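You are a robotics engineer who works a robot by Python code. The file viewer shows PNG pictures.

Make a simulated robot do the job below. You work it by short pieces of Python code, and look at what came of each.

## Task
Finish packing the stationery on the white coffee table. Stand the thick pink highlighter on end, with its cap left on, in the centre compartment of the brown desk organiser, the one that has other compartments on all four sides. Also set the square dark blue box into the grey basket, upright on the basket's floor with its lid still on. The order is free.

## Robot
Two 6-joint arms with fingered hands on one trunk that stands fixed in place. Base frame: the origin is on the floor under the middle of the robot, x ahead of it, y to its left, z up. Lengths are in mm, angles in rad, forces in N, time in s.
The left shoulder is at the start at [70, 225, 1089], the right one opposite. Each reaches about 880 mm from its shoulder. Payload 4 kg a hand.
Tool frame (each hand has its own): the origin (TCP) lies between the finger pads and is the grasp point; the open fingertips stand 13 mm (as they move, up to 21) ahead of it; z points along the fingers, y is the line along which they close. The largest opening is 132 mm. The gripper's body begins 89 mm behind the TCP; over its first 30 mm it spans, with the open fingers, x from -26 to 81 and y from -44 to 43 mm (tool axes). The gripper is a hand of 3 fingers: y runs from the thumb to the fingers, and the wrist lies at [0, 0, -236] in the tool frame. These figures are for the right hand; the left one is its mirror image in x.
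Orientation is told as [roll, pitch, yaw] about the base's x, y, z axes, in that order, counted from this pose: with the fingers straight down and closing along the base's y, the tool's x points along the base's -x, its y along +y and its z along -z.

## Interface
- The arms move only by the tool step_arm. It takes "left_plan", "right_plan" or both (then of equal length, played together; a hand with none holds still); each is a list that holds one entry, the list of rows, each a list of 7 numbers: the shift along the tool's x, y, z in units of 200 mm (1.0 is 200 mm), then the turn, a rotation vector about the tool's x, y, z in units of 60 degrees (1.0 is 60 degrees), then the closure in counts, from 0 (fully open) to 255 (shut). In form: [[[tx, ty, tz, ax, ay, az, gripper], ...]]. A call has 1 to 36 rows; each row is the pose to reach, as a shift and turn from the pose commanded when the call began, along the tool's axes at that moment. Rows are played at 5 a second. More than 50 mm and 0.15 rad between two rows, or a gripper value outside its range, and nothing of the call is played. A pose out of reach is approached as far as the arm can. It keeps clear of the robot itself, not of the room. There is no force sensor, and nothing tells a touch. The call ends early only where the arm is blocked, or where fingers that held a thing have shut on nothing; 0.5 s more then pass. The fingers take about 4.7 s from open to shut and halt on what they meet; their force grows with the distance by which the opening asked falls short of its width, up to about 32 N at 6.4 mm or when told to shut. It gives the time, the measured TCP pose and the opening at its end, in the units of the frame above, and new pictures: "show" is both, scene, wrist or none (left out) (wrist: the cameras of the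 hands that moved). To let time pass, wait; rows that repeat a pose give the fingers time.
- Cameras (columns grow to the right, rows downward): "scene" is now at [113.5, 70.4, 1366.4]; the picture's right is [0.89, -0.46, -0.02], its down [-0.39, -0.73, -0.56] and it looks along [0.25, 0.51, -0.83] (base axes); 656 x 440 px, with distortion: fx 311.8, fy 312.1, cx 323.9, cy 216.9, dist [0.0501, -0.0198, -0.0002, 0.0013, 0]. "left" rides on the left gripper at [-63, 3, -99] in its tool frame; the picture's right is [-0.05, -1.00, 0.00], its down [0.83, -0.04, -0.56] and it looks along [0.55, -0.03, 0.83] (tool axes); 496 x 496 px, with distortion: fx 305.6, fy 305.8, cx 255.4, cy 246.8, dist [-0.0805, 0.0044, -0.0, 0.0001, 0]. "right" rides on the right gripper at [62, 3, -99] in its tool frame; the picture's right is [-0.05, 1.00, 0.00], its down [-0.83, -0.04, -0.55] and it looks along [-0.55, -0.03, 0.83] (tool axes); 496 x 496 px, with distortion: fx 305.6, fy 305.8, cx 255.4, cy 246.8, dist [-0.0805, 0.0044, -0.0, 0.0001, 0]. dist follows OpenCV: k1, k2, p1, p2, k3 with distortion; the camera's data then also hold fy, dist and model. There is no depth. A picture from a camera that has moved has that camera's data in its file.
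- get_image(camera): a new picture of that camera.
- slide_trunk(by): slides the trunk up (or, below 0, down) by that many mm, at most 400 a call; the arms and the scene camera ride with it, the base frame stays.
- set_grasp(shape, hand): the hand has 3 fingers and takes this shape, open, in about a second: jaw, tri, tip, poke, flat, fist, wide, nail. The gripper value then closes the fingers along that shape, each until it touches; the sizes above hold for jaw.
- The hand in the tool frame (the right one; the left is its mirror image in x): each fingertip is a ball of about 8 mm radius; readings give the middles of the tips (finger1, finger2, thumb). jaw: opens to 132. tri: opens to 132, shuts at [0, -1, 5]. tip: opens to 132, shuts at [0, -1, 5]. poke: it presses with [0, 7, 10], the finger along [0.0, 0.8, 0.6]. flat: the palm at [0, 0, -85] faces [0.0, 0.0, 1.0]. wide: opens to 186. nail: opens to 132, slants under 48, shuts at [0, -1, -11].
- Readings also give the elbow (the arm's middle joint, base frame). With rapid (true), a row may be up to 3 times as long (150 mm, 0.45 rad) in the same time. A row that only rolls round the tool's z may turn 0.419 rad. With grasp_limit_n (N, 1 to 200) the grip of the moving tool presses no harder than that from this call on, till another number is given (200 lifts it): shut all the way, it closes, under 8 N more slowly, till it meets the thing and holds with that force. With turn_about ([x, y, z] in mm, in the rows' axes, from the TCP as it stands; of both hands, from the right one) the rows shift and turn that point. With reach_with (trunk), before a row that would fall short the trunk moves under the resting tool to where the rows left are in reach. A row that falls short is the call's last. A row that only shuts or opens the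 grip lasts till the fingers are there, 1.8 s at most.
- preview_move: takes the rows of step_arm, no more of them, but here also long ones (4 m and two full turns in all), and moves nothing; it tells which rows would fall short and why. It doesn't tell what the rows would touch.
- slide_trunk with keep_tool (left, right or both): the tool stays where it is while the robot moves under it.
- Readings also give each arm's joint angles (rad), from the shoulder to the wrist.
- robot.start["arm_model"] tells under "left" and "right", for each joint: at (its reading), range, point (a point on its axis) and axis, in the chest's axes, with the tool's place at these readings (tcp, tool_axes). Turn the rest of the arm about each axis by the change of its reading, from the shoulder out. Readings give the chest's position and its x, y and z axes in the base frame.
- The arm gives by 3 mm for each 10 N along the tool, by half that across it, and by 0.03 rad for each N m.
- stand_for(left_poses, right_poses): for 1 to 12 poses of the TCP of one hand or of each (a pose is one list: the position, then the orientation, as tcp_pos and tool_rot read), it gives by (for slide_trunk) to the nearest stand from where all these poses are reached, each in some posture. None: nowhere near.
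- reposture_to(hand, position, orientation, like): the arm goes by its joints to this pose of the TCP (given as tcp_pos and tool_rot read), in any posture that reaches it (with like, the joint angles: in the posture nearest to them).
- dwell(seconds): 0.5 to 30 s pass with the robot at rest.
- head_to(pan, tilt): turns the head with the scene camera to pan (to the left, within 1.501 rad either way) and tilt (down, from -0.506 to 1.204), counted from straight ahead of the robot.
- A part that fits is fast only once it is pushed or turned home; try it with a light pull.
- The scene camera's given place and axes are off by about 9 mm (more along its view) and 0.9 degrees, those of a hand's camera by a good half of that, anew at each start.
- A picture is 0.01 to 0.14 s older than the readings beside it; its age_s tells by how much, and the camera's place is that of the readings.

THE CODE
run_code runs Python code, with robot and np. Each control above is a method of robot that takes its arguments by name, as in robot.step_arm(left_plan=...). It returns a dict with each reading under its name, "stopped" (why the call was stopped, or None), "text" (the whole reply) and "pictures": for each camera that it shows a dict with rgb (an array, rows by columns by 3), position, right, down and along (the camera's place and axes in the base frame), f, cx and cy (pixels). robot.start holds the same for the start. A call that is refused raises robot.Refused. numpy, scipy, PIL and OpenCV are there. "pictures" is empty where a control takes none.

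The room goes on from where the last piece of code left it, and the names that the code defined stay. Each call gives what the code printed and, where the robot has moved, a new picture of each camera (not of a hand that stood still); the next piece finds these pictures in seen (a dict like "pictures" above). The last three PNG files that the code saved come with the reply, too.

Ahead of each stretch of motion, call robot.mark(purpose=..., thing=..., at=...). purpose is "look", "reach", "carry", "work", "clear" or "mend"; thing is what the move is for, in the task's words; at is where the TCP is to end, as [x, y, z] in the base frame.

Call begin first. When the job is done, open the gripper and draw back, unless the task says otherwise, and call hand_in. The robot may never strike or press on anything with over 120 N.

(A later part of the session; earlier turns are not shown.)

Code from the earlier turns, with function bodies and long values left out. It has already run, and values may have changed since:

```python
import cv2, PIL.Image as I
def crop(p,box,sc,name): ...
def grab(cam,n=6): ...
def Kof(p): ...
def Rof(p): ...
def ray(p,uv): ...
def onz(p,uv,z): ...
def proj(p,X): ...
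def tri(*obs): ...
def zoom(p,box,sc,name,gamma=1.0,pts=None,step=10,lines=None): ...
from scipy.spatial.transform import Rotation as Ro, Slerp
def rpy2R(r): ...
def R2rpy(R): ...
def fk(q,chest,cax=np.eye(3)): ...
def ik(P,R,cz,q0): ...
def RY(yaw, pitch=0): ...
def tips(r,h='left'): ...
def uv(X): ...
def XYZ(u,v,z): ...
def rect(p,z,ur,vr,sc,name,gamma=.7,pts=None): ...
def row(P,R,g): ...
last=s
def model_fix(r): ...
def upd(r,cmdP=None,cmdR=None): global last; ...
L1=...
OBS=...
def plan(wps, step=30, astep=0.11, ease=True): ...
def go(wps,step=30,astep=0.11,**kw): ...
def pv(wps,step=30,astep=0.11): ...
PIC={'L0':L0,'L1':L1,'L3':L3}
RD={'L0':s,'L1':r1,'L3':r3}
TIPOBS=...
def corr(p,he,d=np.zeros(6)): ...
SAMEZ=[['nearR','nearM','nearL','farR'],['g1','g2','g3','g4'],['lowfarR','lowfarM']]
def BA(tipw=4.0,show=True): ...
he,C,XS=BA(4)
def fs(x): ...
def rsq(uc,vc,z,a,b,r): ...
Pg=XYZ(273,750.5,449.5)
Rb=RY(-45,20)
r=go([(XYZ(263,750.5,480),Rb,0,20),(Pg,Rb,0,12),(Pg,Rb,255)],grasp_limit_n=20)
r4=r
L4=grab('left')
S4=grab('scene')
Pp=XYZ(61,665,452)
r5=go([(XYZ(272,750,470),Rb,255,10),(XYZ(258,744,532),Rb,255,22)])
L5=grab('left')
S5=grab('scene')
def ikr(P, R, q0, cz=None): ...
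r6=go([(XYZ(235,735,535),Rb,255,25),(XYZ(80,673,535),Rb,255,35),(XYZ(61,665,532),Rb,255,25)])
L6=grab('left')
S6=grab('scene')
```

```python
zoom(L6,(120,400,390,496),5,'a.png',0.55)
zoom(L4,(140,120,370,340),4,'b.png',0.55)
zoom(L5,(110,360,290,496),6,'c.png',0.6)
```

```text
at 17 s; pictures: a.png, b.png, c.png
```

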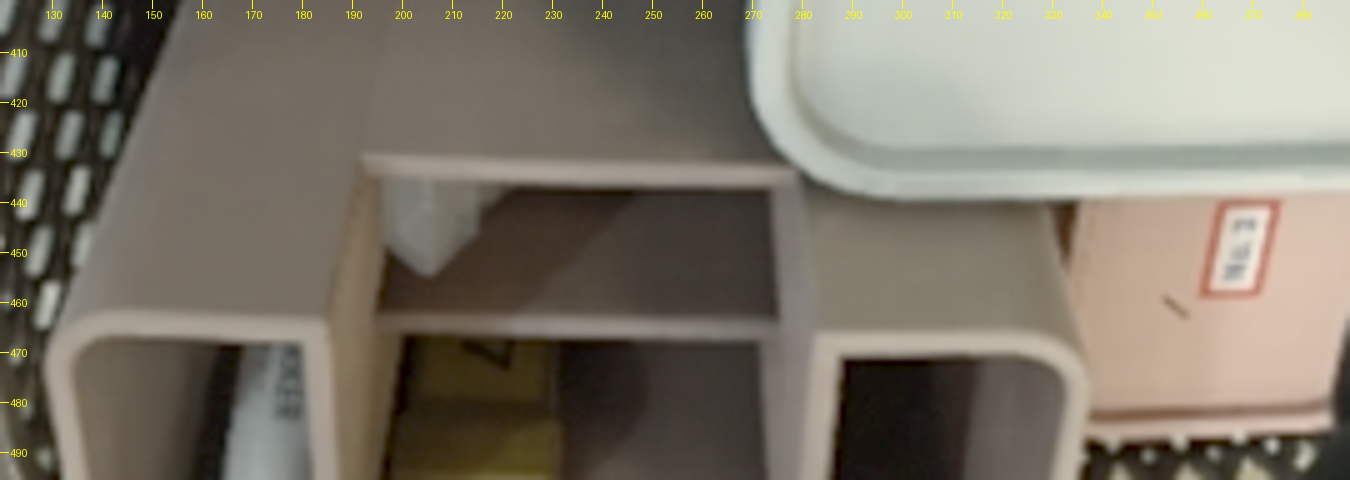

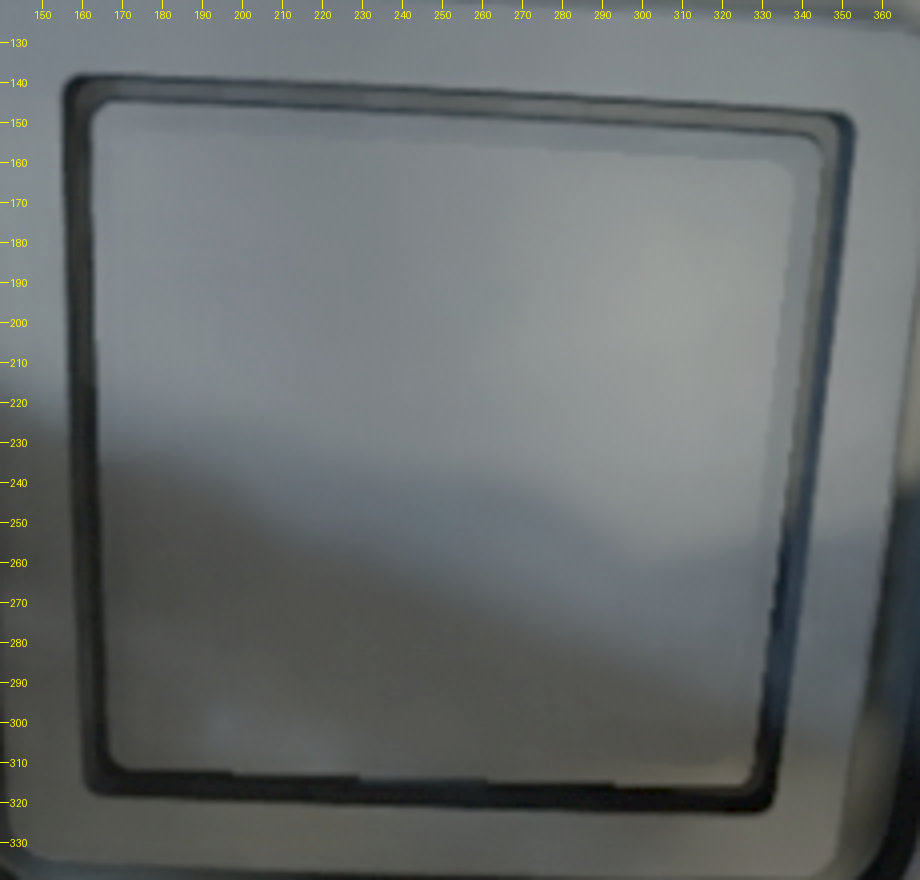

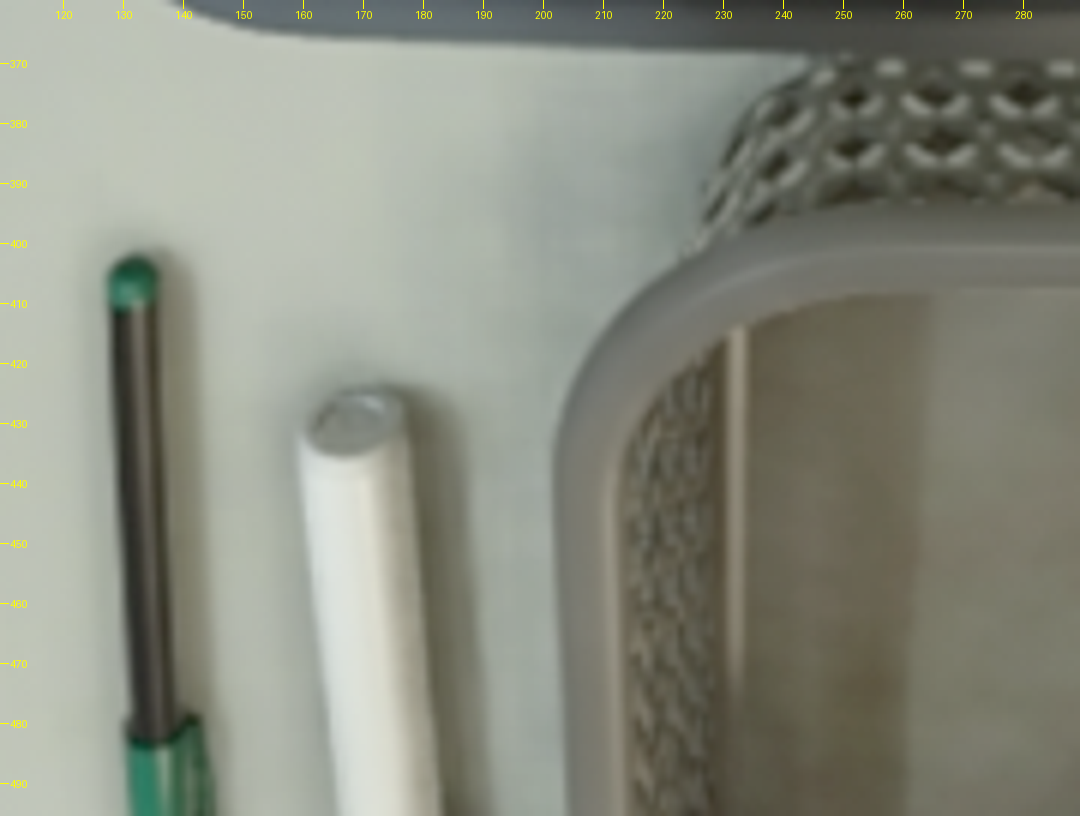

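```python
PIC.update({'L4':L4,'L5':L5,'L6':L6});RD.update({'L4':r4,'L5':r5,'L6':r6})
for n,v in {'nearR':(285,468.7),'farR':(182.7,465.2),'lowfarR':(192.3,432.7),'lowfarM':(195,464),'scratch':(354.6,461),'labelA':(359.3,459.2),'labelB':(371.8,458.8)}.items(): OBS[n]['L6']=v
for n,v in {'g1':(154.5,137.3),'g2':(353.8,147.6),'g3':(332.8,323.2),'g4':(160.3,318.3)}.items(): OBS[n]['L4']=v
OBS['mk']['L5']=(168.3,430.1);OBS['gp']['L5']=(131.8,406.6)
OBS['lownearR']={'L0':(135,127),'L6':(278,435)};OBS['lownearM']={'L0':(114.5,145.7),'L1':(273.8,444.5),'L6':(275,465.3)}
SAMEZ[2]+=['lownearR','lownearM']
he,C,XS=BA(4)
ctr=np.mean([XS[g] for g in ['g1','g2','g3','g4']],0);off=uv(ctr-np.array(r4['left_tcp_pos']));print('box centre - tcp',off)
bc=uv(r6['left_tcp_pos'])+off
ol=[[uv(p)[:2] for p in rsq(bc[0],bc[1],0,51.3,51.3,18)]]
rect(C['L6'],470,(-120,170),(500,800),3,'a.png',pts=ol)
rect(C['L1'],470,(-120,170),(500,800),3,'b.png',pts=ol)
rect(C['L0'],470,(-120,170),(500,800),3,'c.png',pts=ol)
```

```text
he [ 2.858  2.862  4.787 -0.006 -0.003 -0.001] +- [0.972 0.722 0.91  0.004 0.005 0.004] cost 20.657318921575477 172
[[-0.054 -0.693  0.376 -0.001  0.001 -0.001]
 [-0.718  0.521 -0.322  0.001  0.003 -0.001]
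 [ 0.369 -0.156  0.061 -0.    -0.001  0.003]
 [ 0.144 -0.26   0.08  -0.    -0.    -0.001]
 [ 0.01  -0.111 -0.125 -0.001 -0.     0.   ]
 [ 0.208  0.722 -0.067  0.001 -0.002  0.   ]]
nearR [-91.1 638.  498.6] [1.7 1.7 2.3]
nearM [-154.   637.2  498.1] [2.1 2.1 2.5]
nearL [-183.8  636.2  498. ] [2.4 2.4 2.5]
farR [-92.9 701.9 497.4] [1.5 2.  2.3]
lowfarR [-91.8 699.9 472.3] [1.6 2.  2.5]
lowfarM [-122.4  698.5  472. ] [1.8 2.2 2.5]
farM [-155.9  697.5  496.6] [2.  2.6 2.8]
scratch [-144.5  569.5  448.8] [2.6 2.  2.9]
labelA [-142.8  565.1  448.2] [2.7 2.  3. ]
labelB [-141.3  555.4  449.5] [2.7 2.  3. ]
g1 [303.4 781.9 456.2] [1.  0.9 2.1]
g2 [303.1 718.2 456.1] [0.8 0.9 2. ]
g3 [240.5 718.3 455.7] [0.9 0.8 1.9]
g4 [240.5 782.  456. ] [0.8 1.  2. ]
mk [ 42.2 813.  415.4] [1.7 3.1 3.8]
gp [ 62.9 847.5 410.3] [1.5 3.5 4.2]
lownearR [-91.8 640.2 472. ] [1.8 1.7 2.5]
lownearM [-120.1  641.4  472.9] [2.  2.  2.5]
box centre - tcp [-1.6 -2.2  8.7]
at 17 s; pictures: a.png, b.png, c.png
```

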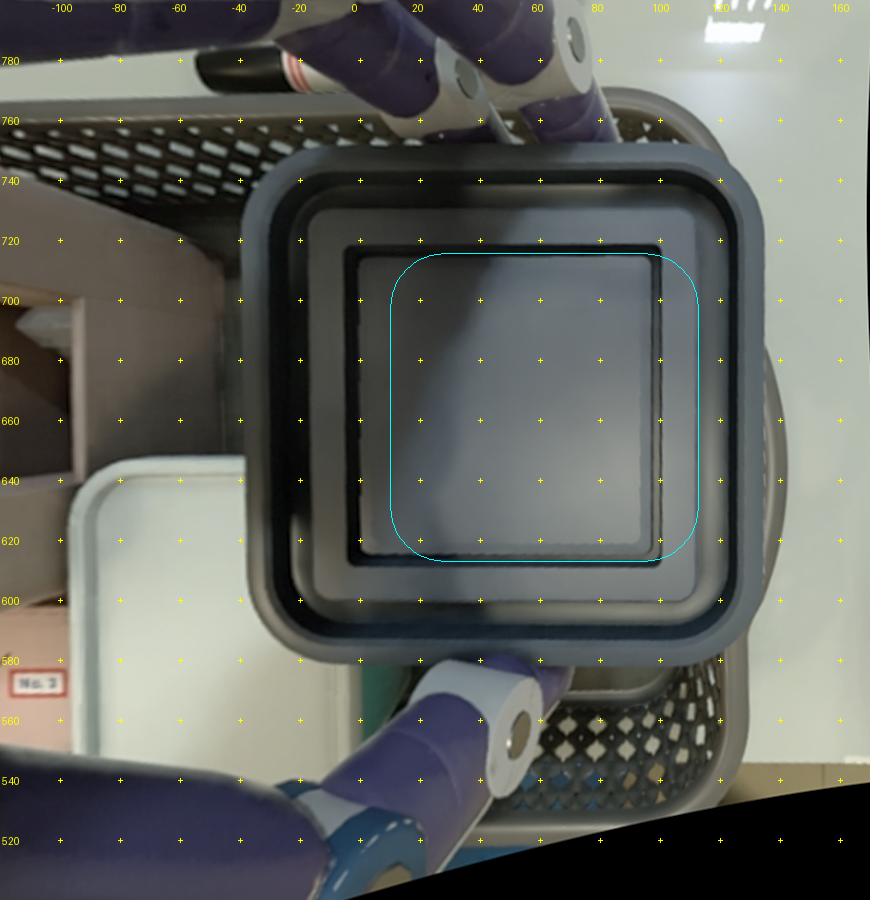

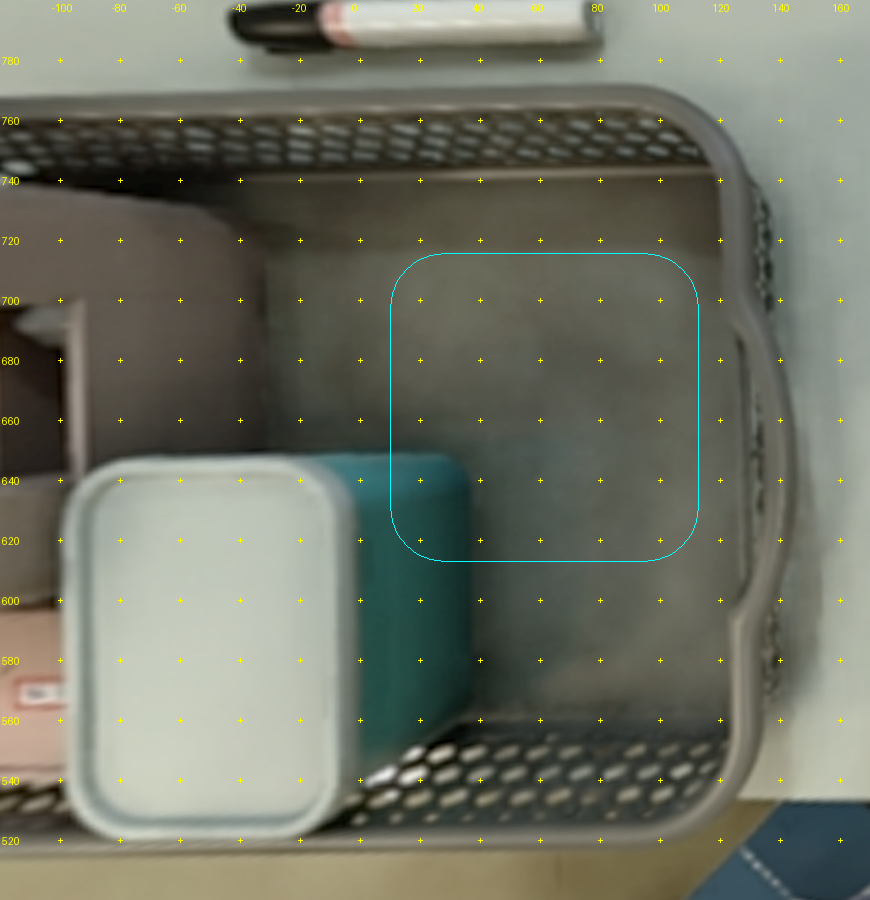

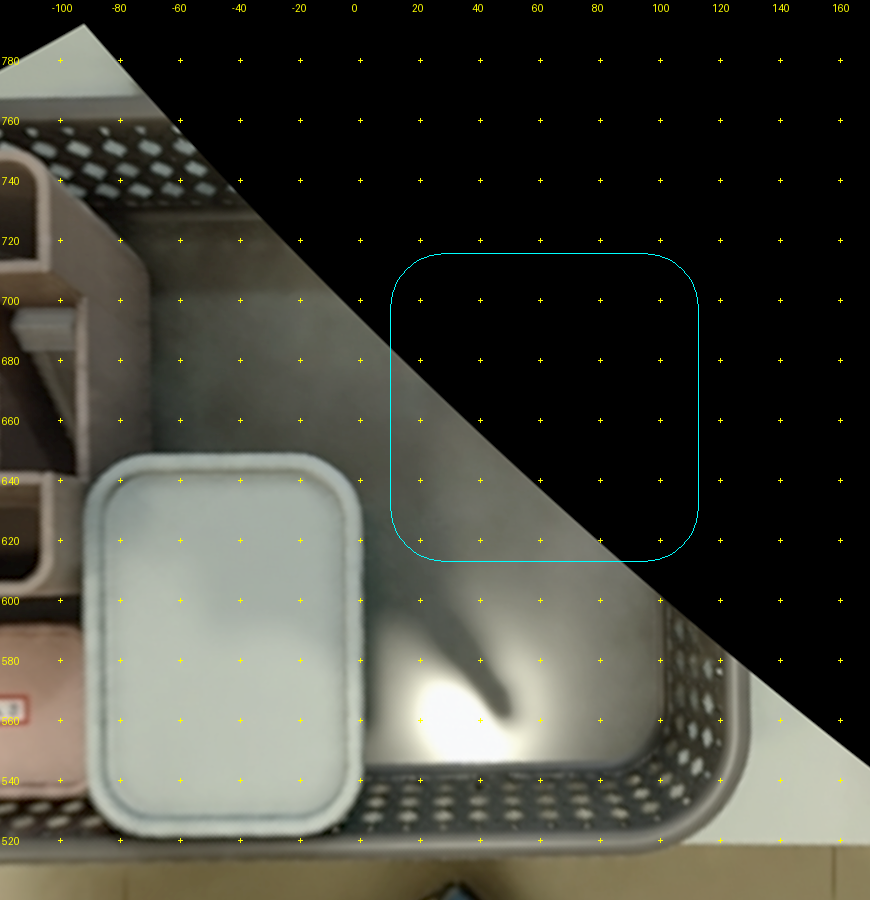

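```python
Pp=XYZ(60.5,665,453)
robot.mark(purpose='carry',thing='square dark blue box',at=Pp.tolist())
r7=go([(XYZ(60.5,665,468),Rb,255,16),(Pp,Rb,255,5)])
L7=grab('left');S7=grab('scene')
def shift(a,b,box):
    A=cv2.cvtColor(a['rgb'],cv2.COLOR_RGB2GRAY)[box[1]:box[3],box[0]:box[2]].astype(np.float32);B=cv2.cvtColor(b['rgb'],cv2.COLOR_RGB2GRAY)[box[1]:box[3],box[0]:box[2]].astype(np.float32)
    return cv2.findTransformECC(A,B,np.eye(2,3,dtype=np.float32),cv2.MOTION_AFFINE)
print(shift(L6,L7,(130,100,380,350)),shift(L6,L4,(130,100,380,350)))
zoom(S7,(320,120,450,250),8,'a.png',0.6)
zoom(L7,(0,0,496,496),2,'b.png',0.55,step=20)
```

```text
stopped None t 19.4 tcp [514.6, 427.7, 450.1] uv [ 61.4 666.3 450.1] rot [-0.002, -0.345, -0.786] w 94.1 q [2.512, 1.023, 0.0, 1.717, -0.771, -0.599, 0.682] chest [15.0, 0.8, 757.7]
(0.9933364971318943, array([[ 1.   , -0.001,  0.034],
       [-0.001,  0.999,  0.329]], dtype=float32)) (0.955330373062432, array([[ 0.997,  0.004, -1.18 ],
       [-0.002,  0.998, -0.255]], dtype=float32))
at 19 s; pictures: scene, left, a.png, b.png
```

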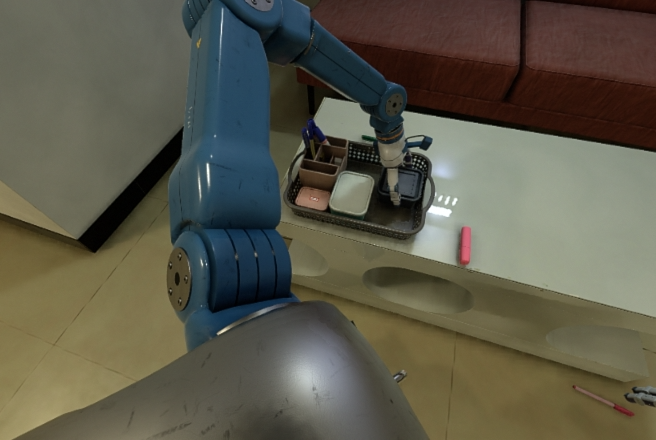

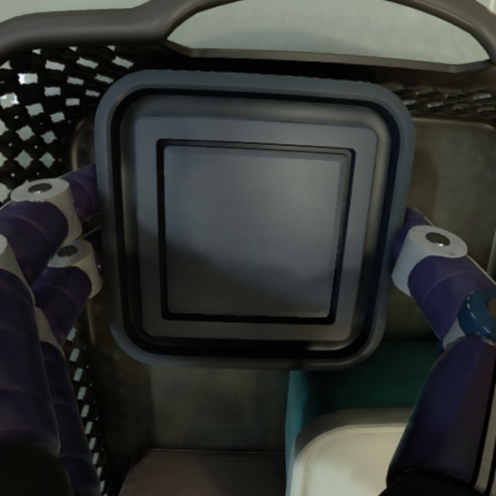

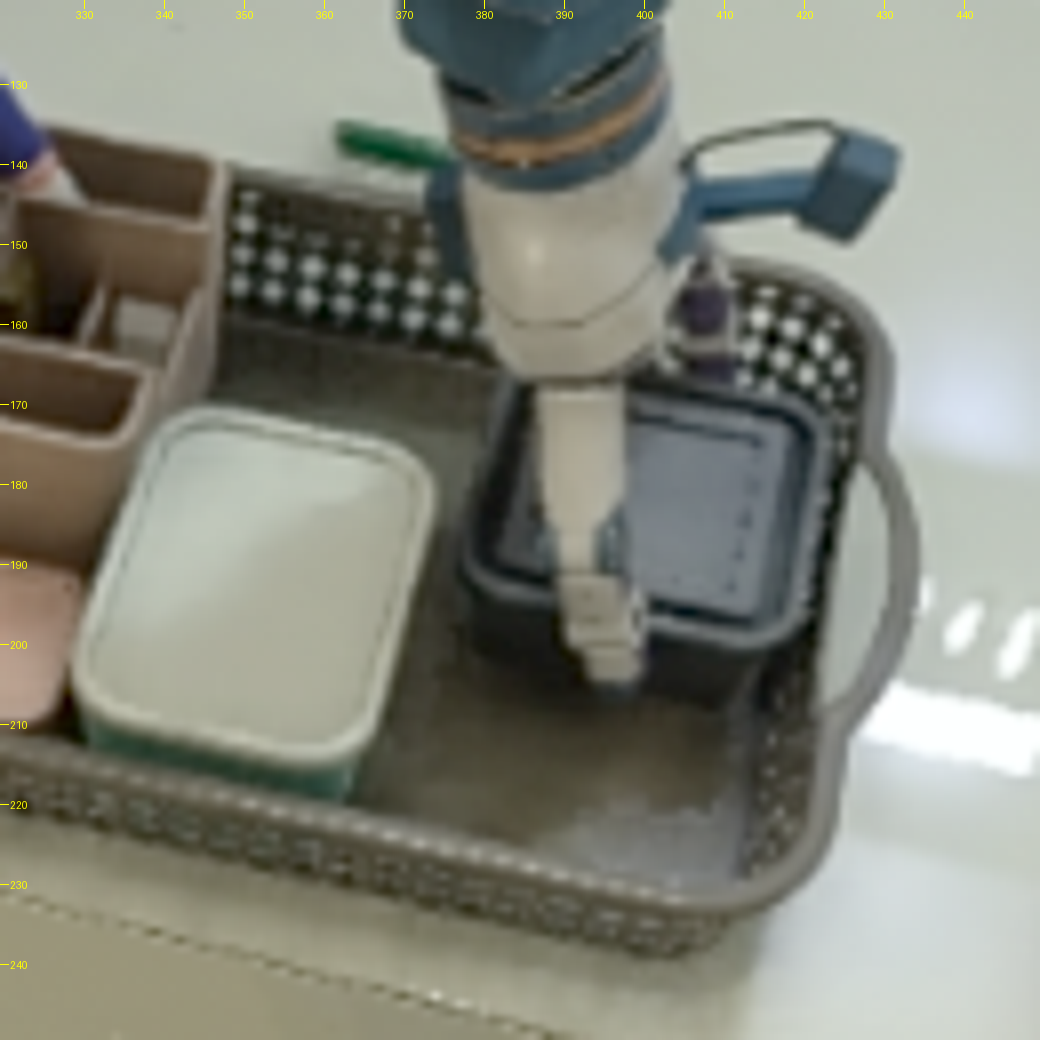

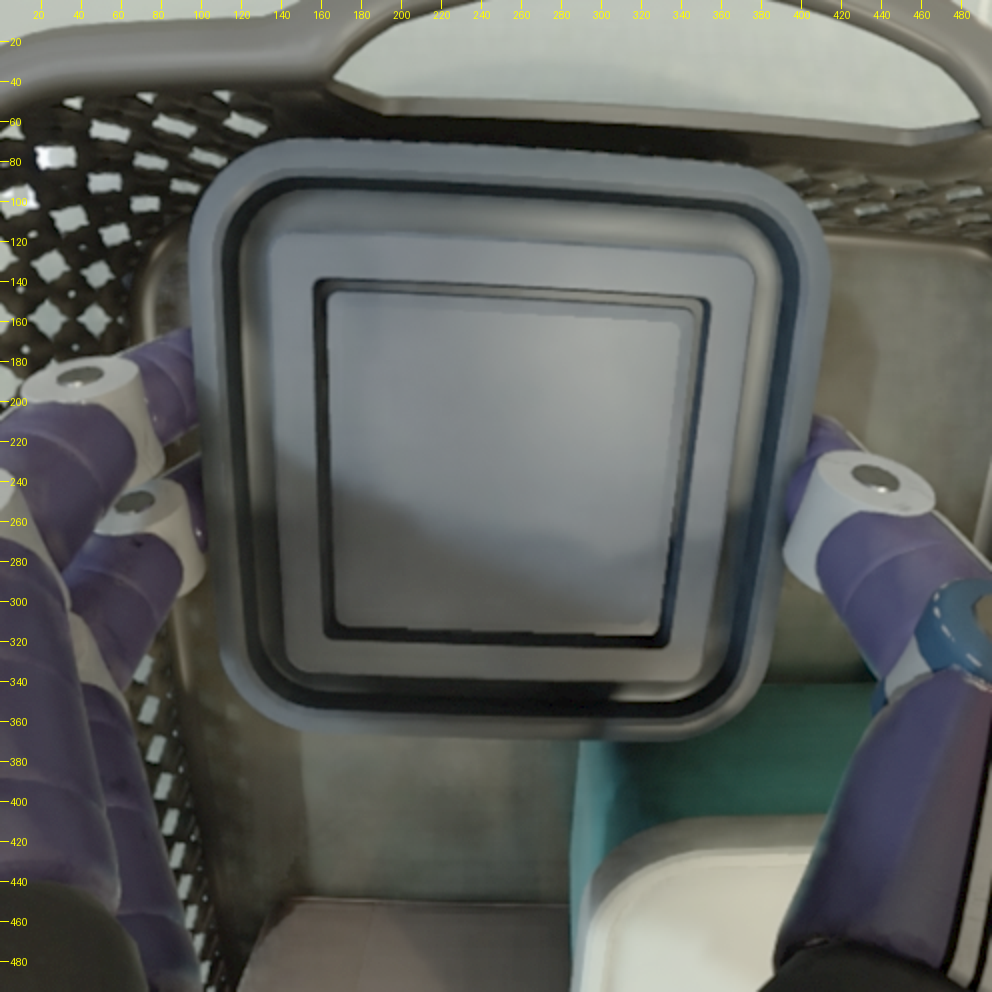

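```python
Pp=XYZ(60.5,665,450.7)
robot.mark(purpose='carry',thing='square dark blue box',at=Pp.tolist())
r=go([(Pp,Rb,255)]);Lx=grab('left',3);print(shift(L7,Lx,(130,100,380,350)))
Pu=XYZ(60.5,665,505)
robot.mark(purpose='clear',thing='square dark blue box',at=Pu.tolist())
r8=go([(Pp,Rb,12),(Pu,Rb,12,16)])
L8=grab('left');S8=grab('scene')
Rh=RY(45,-15)
pv([(XYZ(90,655,520),RY(-30,15),60),(XYZ(231,602,485),Rh,165),(XYZ(231,585,424),Rh,165)])
zoom(S8,(320,120,450,250),8,'a.png',0.6)
```

```text
stopped None t 19.9 tcp [514.2, 427.4, 450.2] uv [ 61.4 665.8 450.2] rot [-0.002, -0.345, -0.786] w 94.1 q [2.506, 1.021, 0.0, 1.719, -0.768, -0.592, 0.681] chest [15.1, 0.7, 757.7]
(0.9999248292298308, array([[ 1.   ,  0.   ,  0.009],
       [-0.   ,  1.   ,  0.022]], dtype=float32))
stopped None t 22.4 tcp [514.2, 427.1, 505.1] uv [ 61.6 665.6 505.1] rot [0.0, -0.345, -0.786] w 125.7 q [2.698, 1.077, 0.0, 1.754, -0.888, -0.759, 0.796] chest [14.9, 0.7, 757.7]
19 every row is in reach
left fingertips at the last pose, as now bent (base frame): [[536.0, 308.0, 414.0], [519.0, 292.0, 420.0], [628.0, 200.0, 418.0]]
at 22 s; pictures: scene, left, a.png
```

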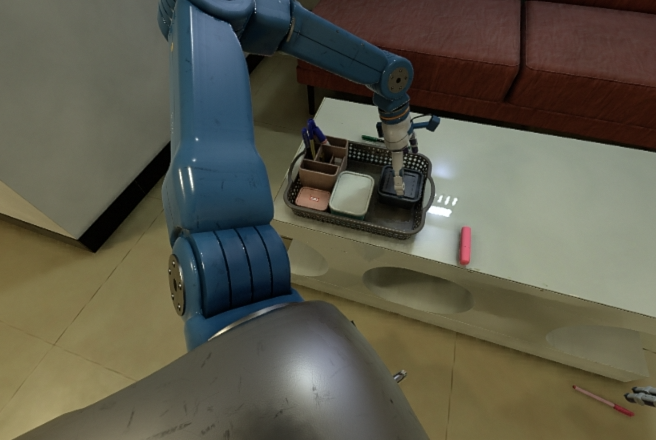

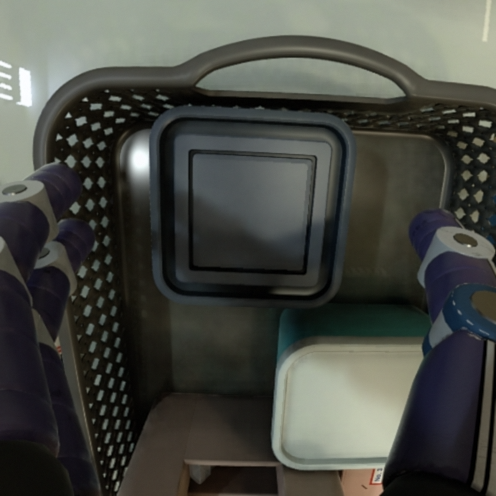

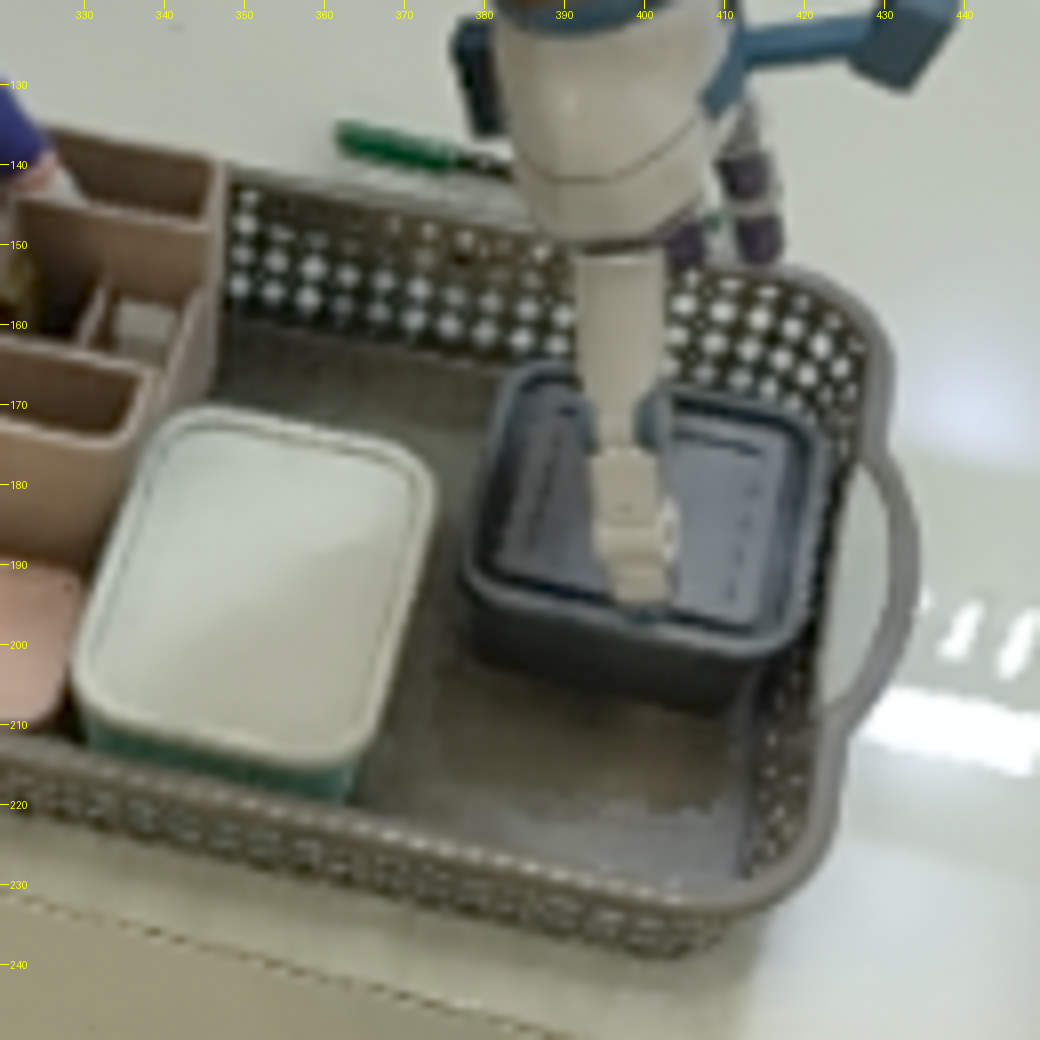

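```python
robot.mark(purpose='reach',thing='thick pink highlighter',at=XYZ(231,585,424).tolist())
r9=go([(XYZ(140,636,515),RY(-3,4),170),(XYZ(231,598,475),Rh,170)],astep=0.12)
print(r9['left_fingertips'])
L9=grab('left');S9=grab('scene')
zoom(L9,(130,100,380,330),4,'a.png',0.7,pts=proj(corr(L9,he),tips(r9)))
zoom(S9,(430,130,540,290),7,'b.png',0.7)
zoom(L1,(380,90,450,220),8,'c.png',0.8)
```

```text
stopped None t 25.9 tcp [588.4, 259.8, 473.3] uv [232.4 599.8 473.3] rot [0.005, 0.263, 0.791] w 44.0 q [2.11, 0.171, 0.0, 1.241, 0.079, -1.059, 2.175] chest [14.9, 0.7, 757.7]
[[-11.4, 30.3, 5.0], [12.6, 30.3, 5.2], [-0.5, -30.8, 4.1]]
at 26 s; pictures: scene, left, a.png, b.png, c.png
```

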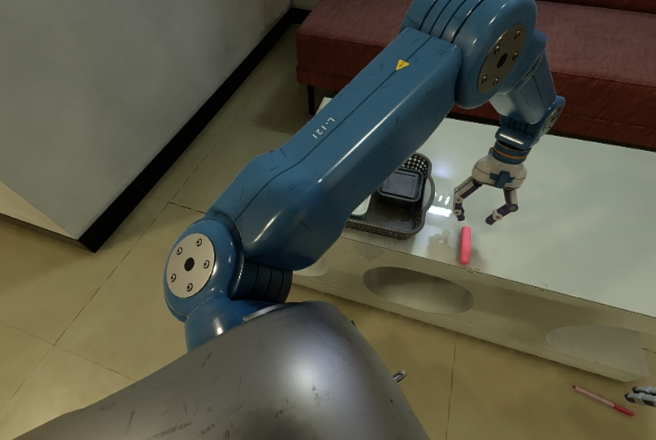

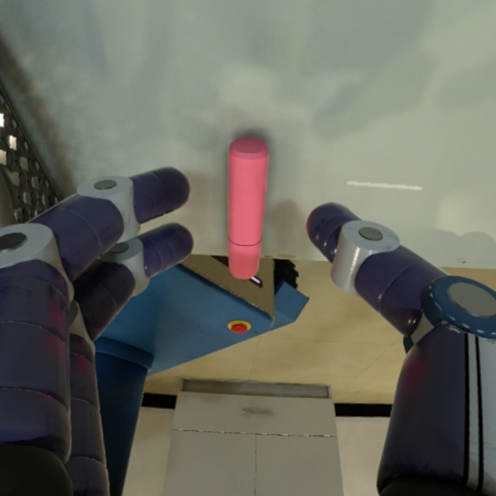

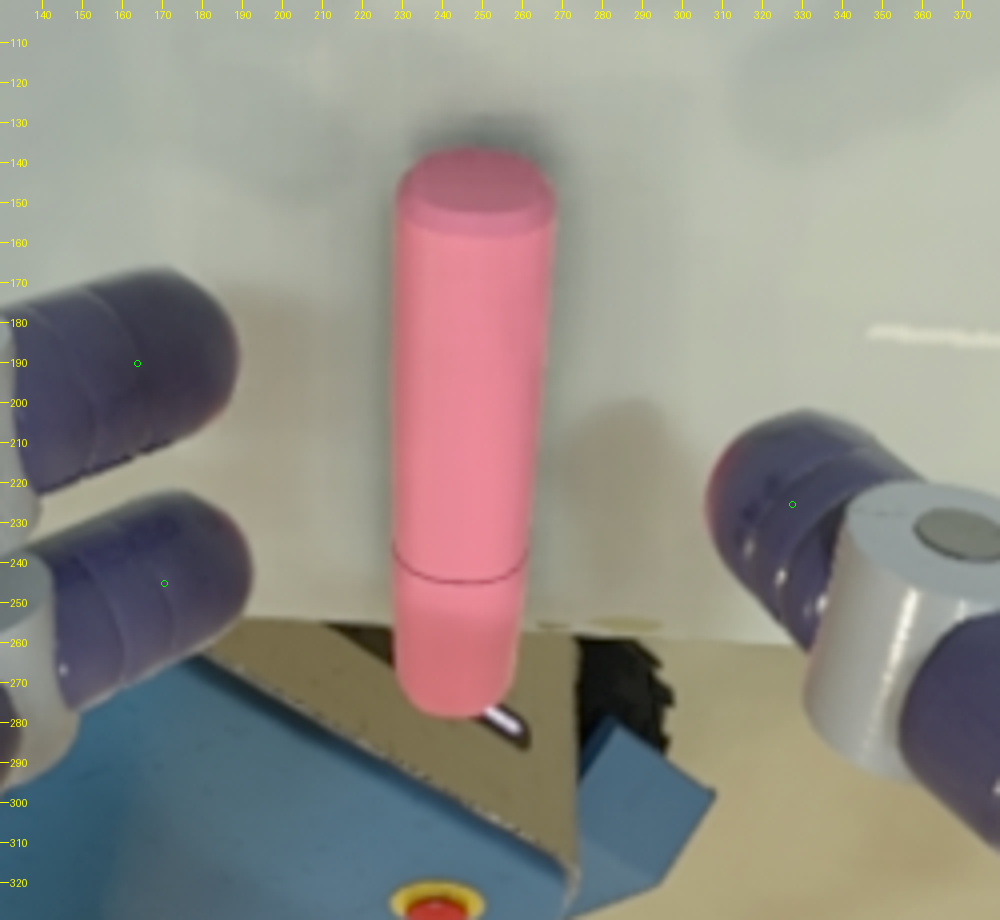

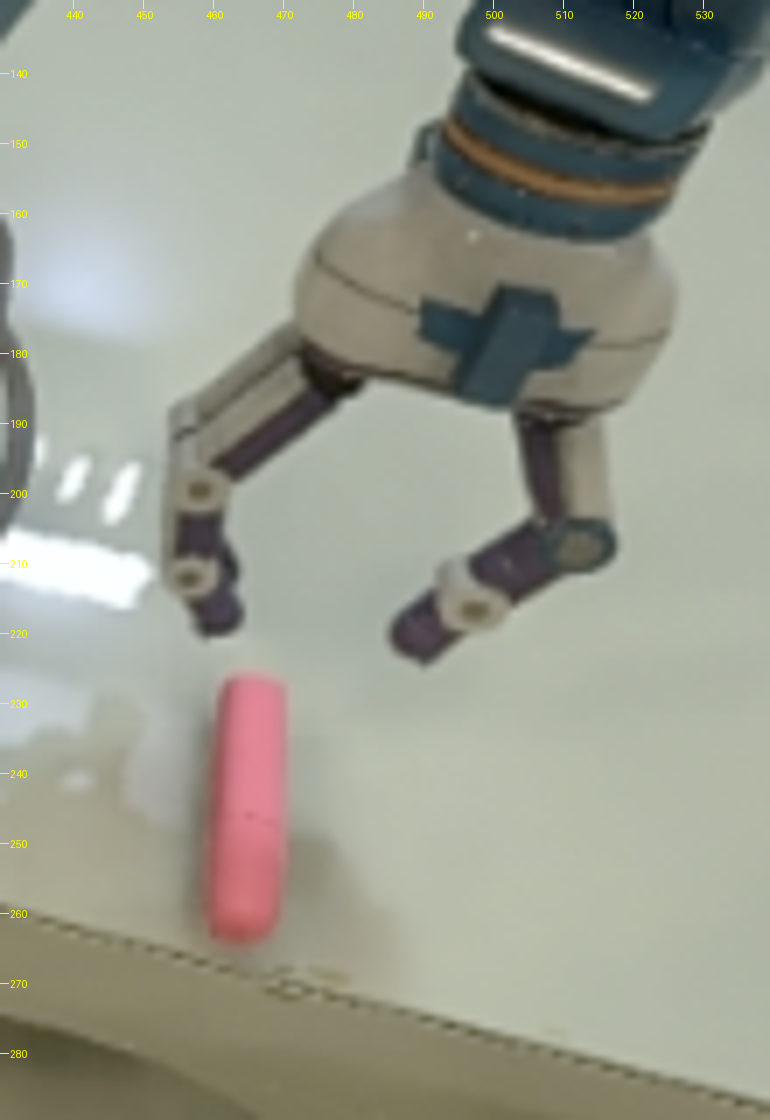

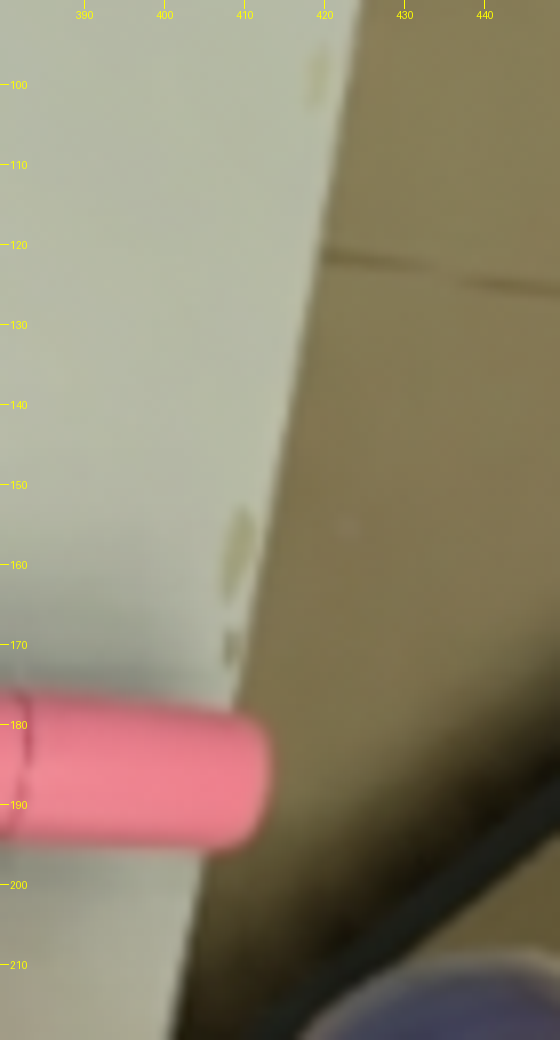

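```python
PIC['L9']=L9;RD['L9']=r9
OBS.update({'st1':{'L1':(409.2,158.5),'L9':(285.8,255.3)},'st2':{'L1':(408.3,170.5),'L9':(267.2,255.8)},'seam':{'L1':(383,185.7),'L9':(245,244.7)},'endf':{'L1':(328,181.3),'L9':(248.7,144.5)}})
TIPOBS+=[('L9',0,(166.5,188.5)),('L9',1,(172.5,242.3)),('L9',2,(328.5,224))]
he,C,XS=BA(4)
rect(C['L9'],417,(180,300),(480,630),6,'a.png')
rect(C['L1'],417,(180,300),(480,630),6,'b.png')
zoom(L9,(215,125,285,175),12,'c.png',1.0,step=5)
```

```text
he [ 2.637  3.125  4.676 -0.006 -0.002 -0.   ] +- [0.808 0.668 0.861 0.004 0.005 0.003] cost 21.489312124426483 200
[[-0.024 -0.572  0.412 -0.001  0.001 -0.001]
 [-0.775  0.588 -0.304  0.001  0.003 -0.001]
 [ 0.302 -0.157  0.043 -0.    -0.     0.003]
 [ 0.044 -0.316  0.033 -0.     0.    -0.001]
 [-0.015 -0.117 -0.12  -0.001 -0.     0.   ]
 [ 0.192  0.722 -0.015  0.001 -0.002  0.   ]
 [ 0.22  -0.099 -0.042 -0.    -0.     0.001]]
nearR [-91.2 638.1 498.9] [1.7 1.6 2.1]
nearM [-154.2  637.3  498.4] [2.1 2.1 2.3]
nearL [-183.9  636.2  498.3] [2.3 2.3 2.4]
farR [-93.  702.  497.6] [1.5 1.9 2.1]
lowfarR [-92.  700.  472.6] [1.6 1.9 2.3]
lowfarM [-122.6  698.5  472.3] [1.8 2.1 2.3]
farM [-156.1  697.5  496.8] [2.  2.5 2.7]
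scratch [-144.5  569.6  449.3] [2.6 2.  2.8]
labelA [-142.8  565.2  448.6] [2.6 2.  2.8]
labelB [-141.4  555.6  450. ] [2.7 1.9 2.8]
g1 [303.2 781.9 456.3] [0.9 0.8 2.1]
g2 [302.9 718.1 456.1] [0.7 0.9 2. ]
g3 [240.2 718.3 455.8] [0.8 0.8 1.9]
g4 [240.2 782.  456.1] [0.7 1.  2. ]
mk [ 41.9 813.  415.4] [1.7 3.1 3.8]
gp [ 62.6 847.5 410.3] [1.4 3.4 4.1]
lownearR [-92.  640.3 472.3] [1.7 1.7 2.3]
lownearM [-120.2  641.5  473.2] [2.  2.  2.4]
st1 [262.8 502.1 404.4] [1.8 2.4 3.6]
st2 [248.8 500.6 404.5] [2.  2.3 3.6]
seam [231.8 539.8 428.8] [1.8 1.7 3.2]
endf [231.4 599.8 415.6] [1.8 1.5 5.2]
at 26 s; pictures: a.png, b.png, c.png
```

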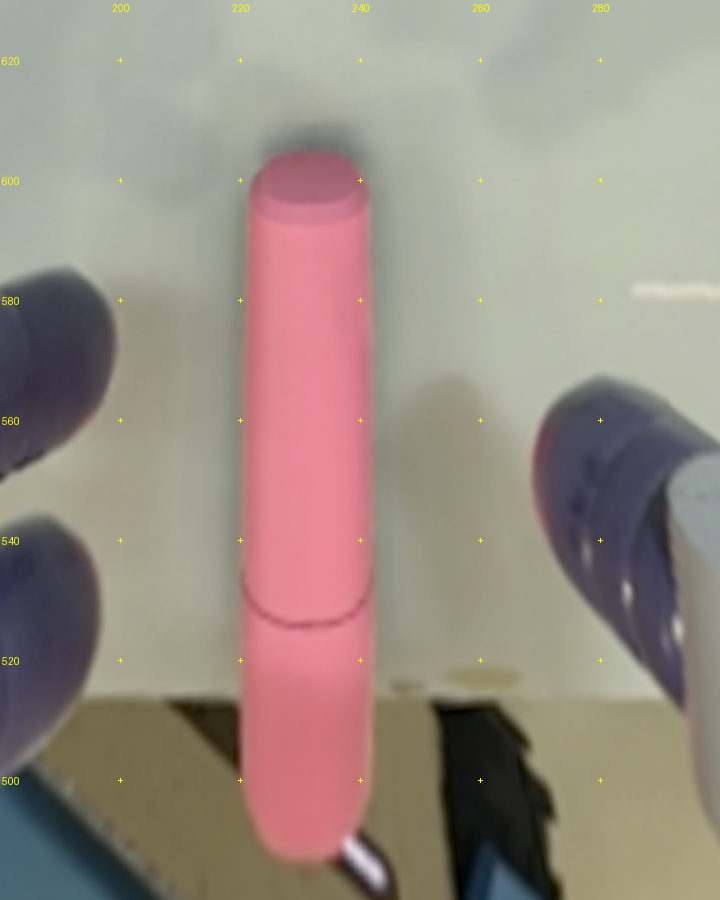

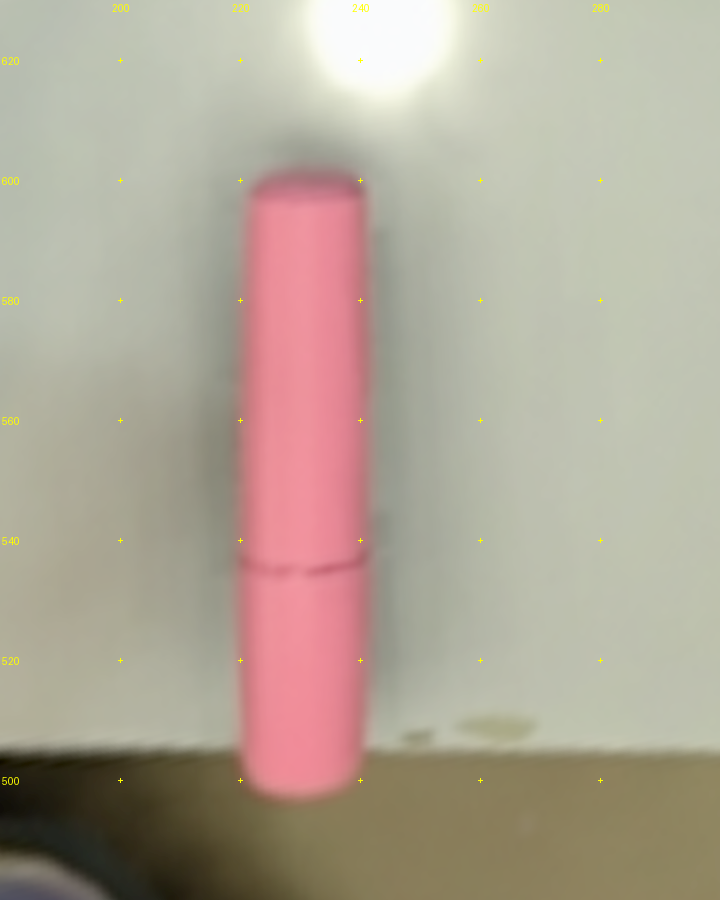

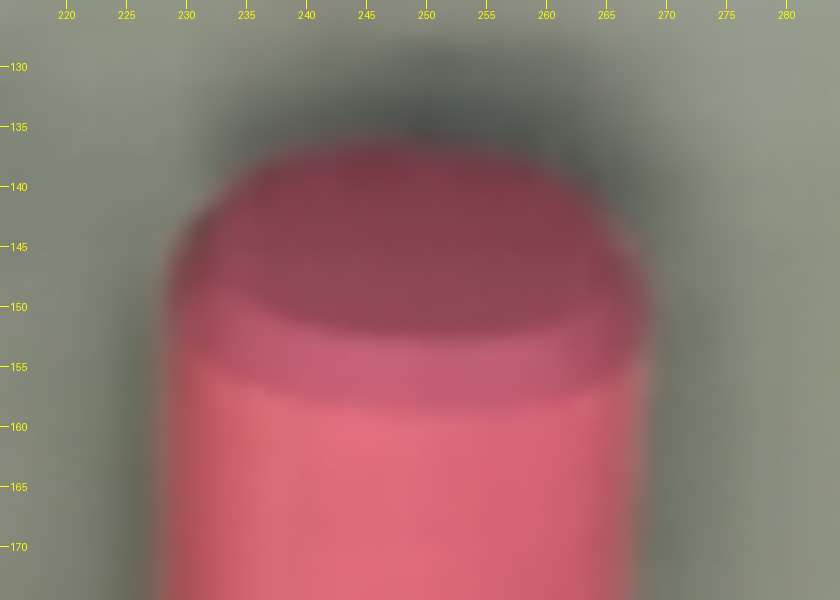

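```python
Ph=XYZ(230.2,580.5,423.8)
robot.mark(purpose='reach',thing='thick pink highlighter',at=Ph.tolist())
r10=go([(XYZ(230.2,584,437),Rh,170,15),(Ph,Rh,170,7),(Ph,Rh,255)],grasp_limit_n=12)
print(r10['left_fingertips'],[uv(t) for t in tips(r10)])
L10=grab('left');S10=grab('scene')
zoom(L10,(130,130,380,370),4,'a.png',0.7,pts=proj(corr(L10,he),tips(r10)))
zoom(S10,(430,170,520,290),8,'b.png',0.7)
```

```text
stopped None t 29.2 tcp [574.0, 248.2, 423.7] uv [230.4 581.4 423.7] rot [0.01, 0.259, 0.788] w 22.2 q [2.039, 0.147, 0.0, 1.285, 0.108, -0.944, 2.159] chest [14.4, 0.5, 757.7]
[[-11.9, 23.3, 2.6], [12.1, 17.8, 5.6], [0.1, -13.3, 3.7]] [array([207. , 592.2, 418.4]), array([212.6, 568.2, 421.6]), array([243.6, 580.3, 420. ])]
at 29 s; pictures: scene, left, a.png, b.png
```

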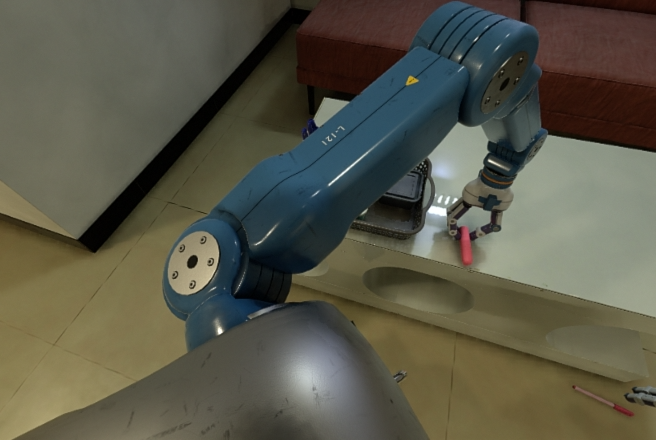

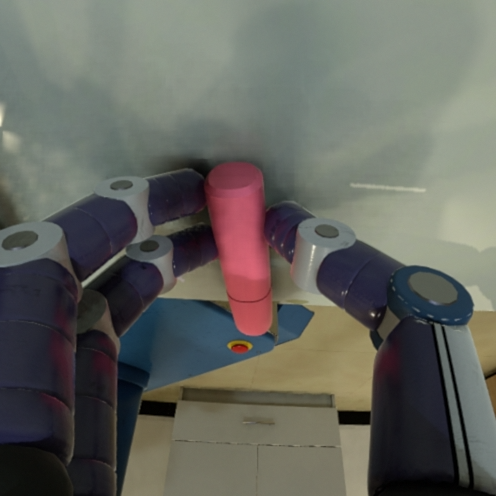

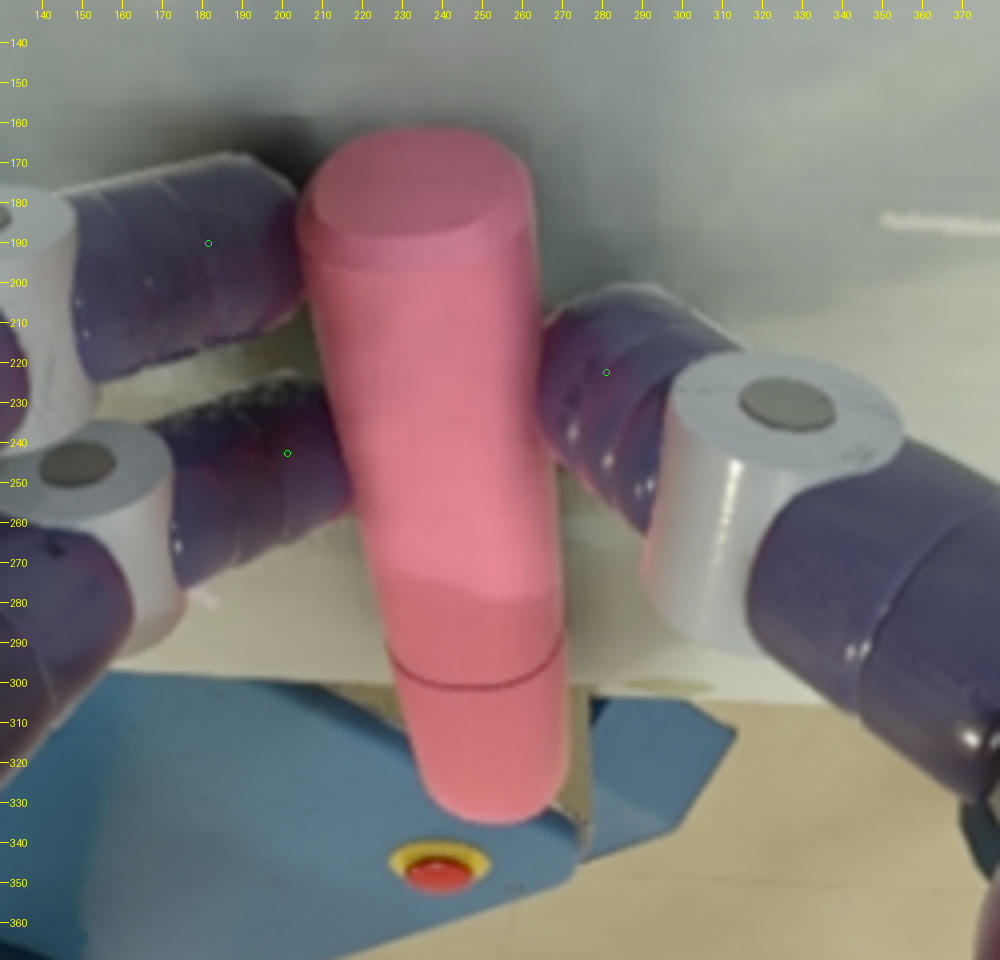

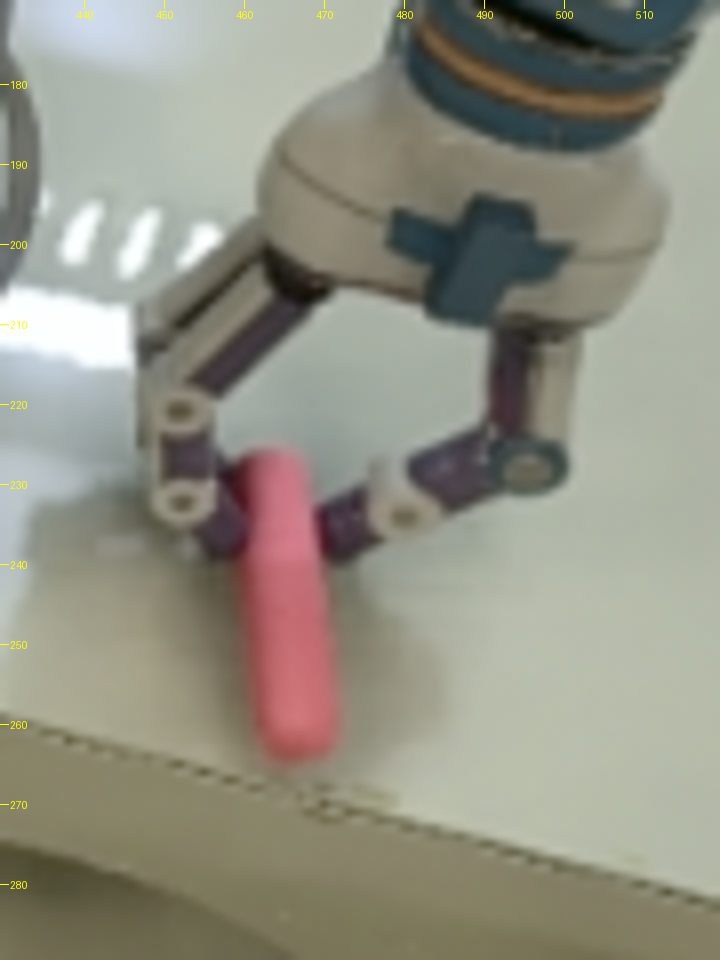

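```python
robot.mark(purpose='carry',thing='thick pink highlighter',at=XYZ(-133,660,523).tolist())
r11=go([(XYZ(230.2,580.5,438),Rh,255,5),(XYZ(228,585,530),Rh,255,24)])
print(r11['left_fingertips'])
L11=grab('left');S11=grab('scene')
zoom(L11,(130,130,380,370),4,'a.png',0.7,pts=proj(corr(L11,he),tips(r11)))
zoom(S11,(440,120,550,280),7,'b.png',0.7)
```

```text
stopped None t 31.7 tcp [576.5, 253.4, 526.8] uv [228.5 586.8 526.8] rot [0.005, 0.26, 0.787] w 19.6 q [2.255, 0.166, 0.0, 1.333, 0.061, -1.105, 2.204] chest [15.0, 0.7, 757.7]
[[-11.9, 22.6, 4.6], [11.1, 17.2, 5.2], [0.5, -14.8, 4.7]]
at 32 s; pictures: scene, left, a.png, b.png
```

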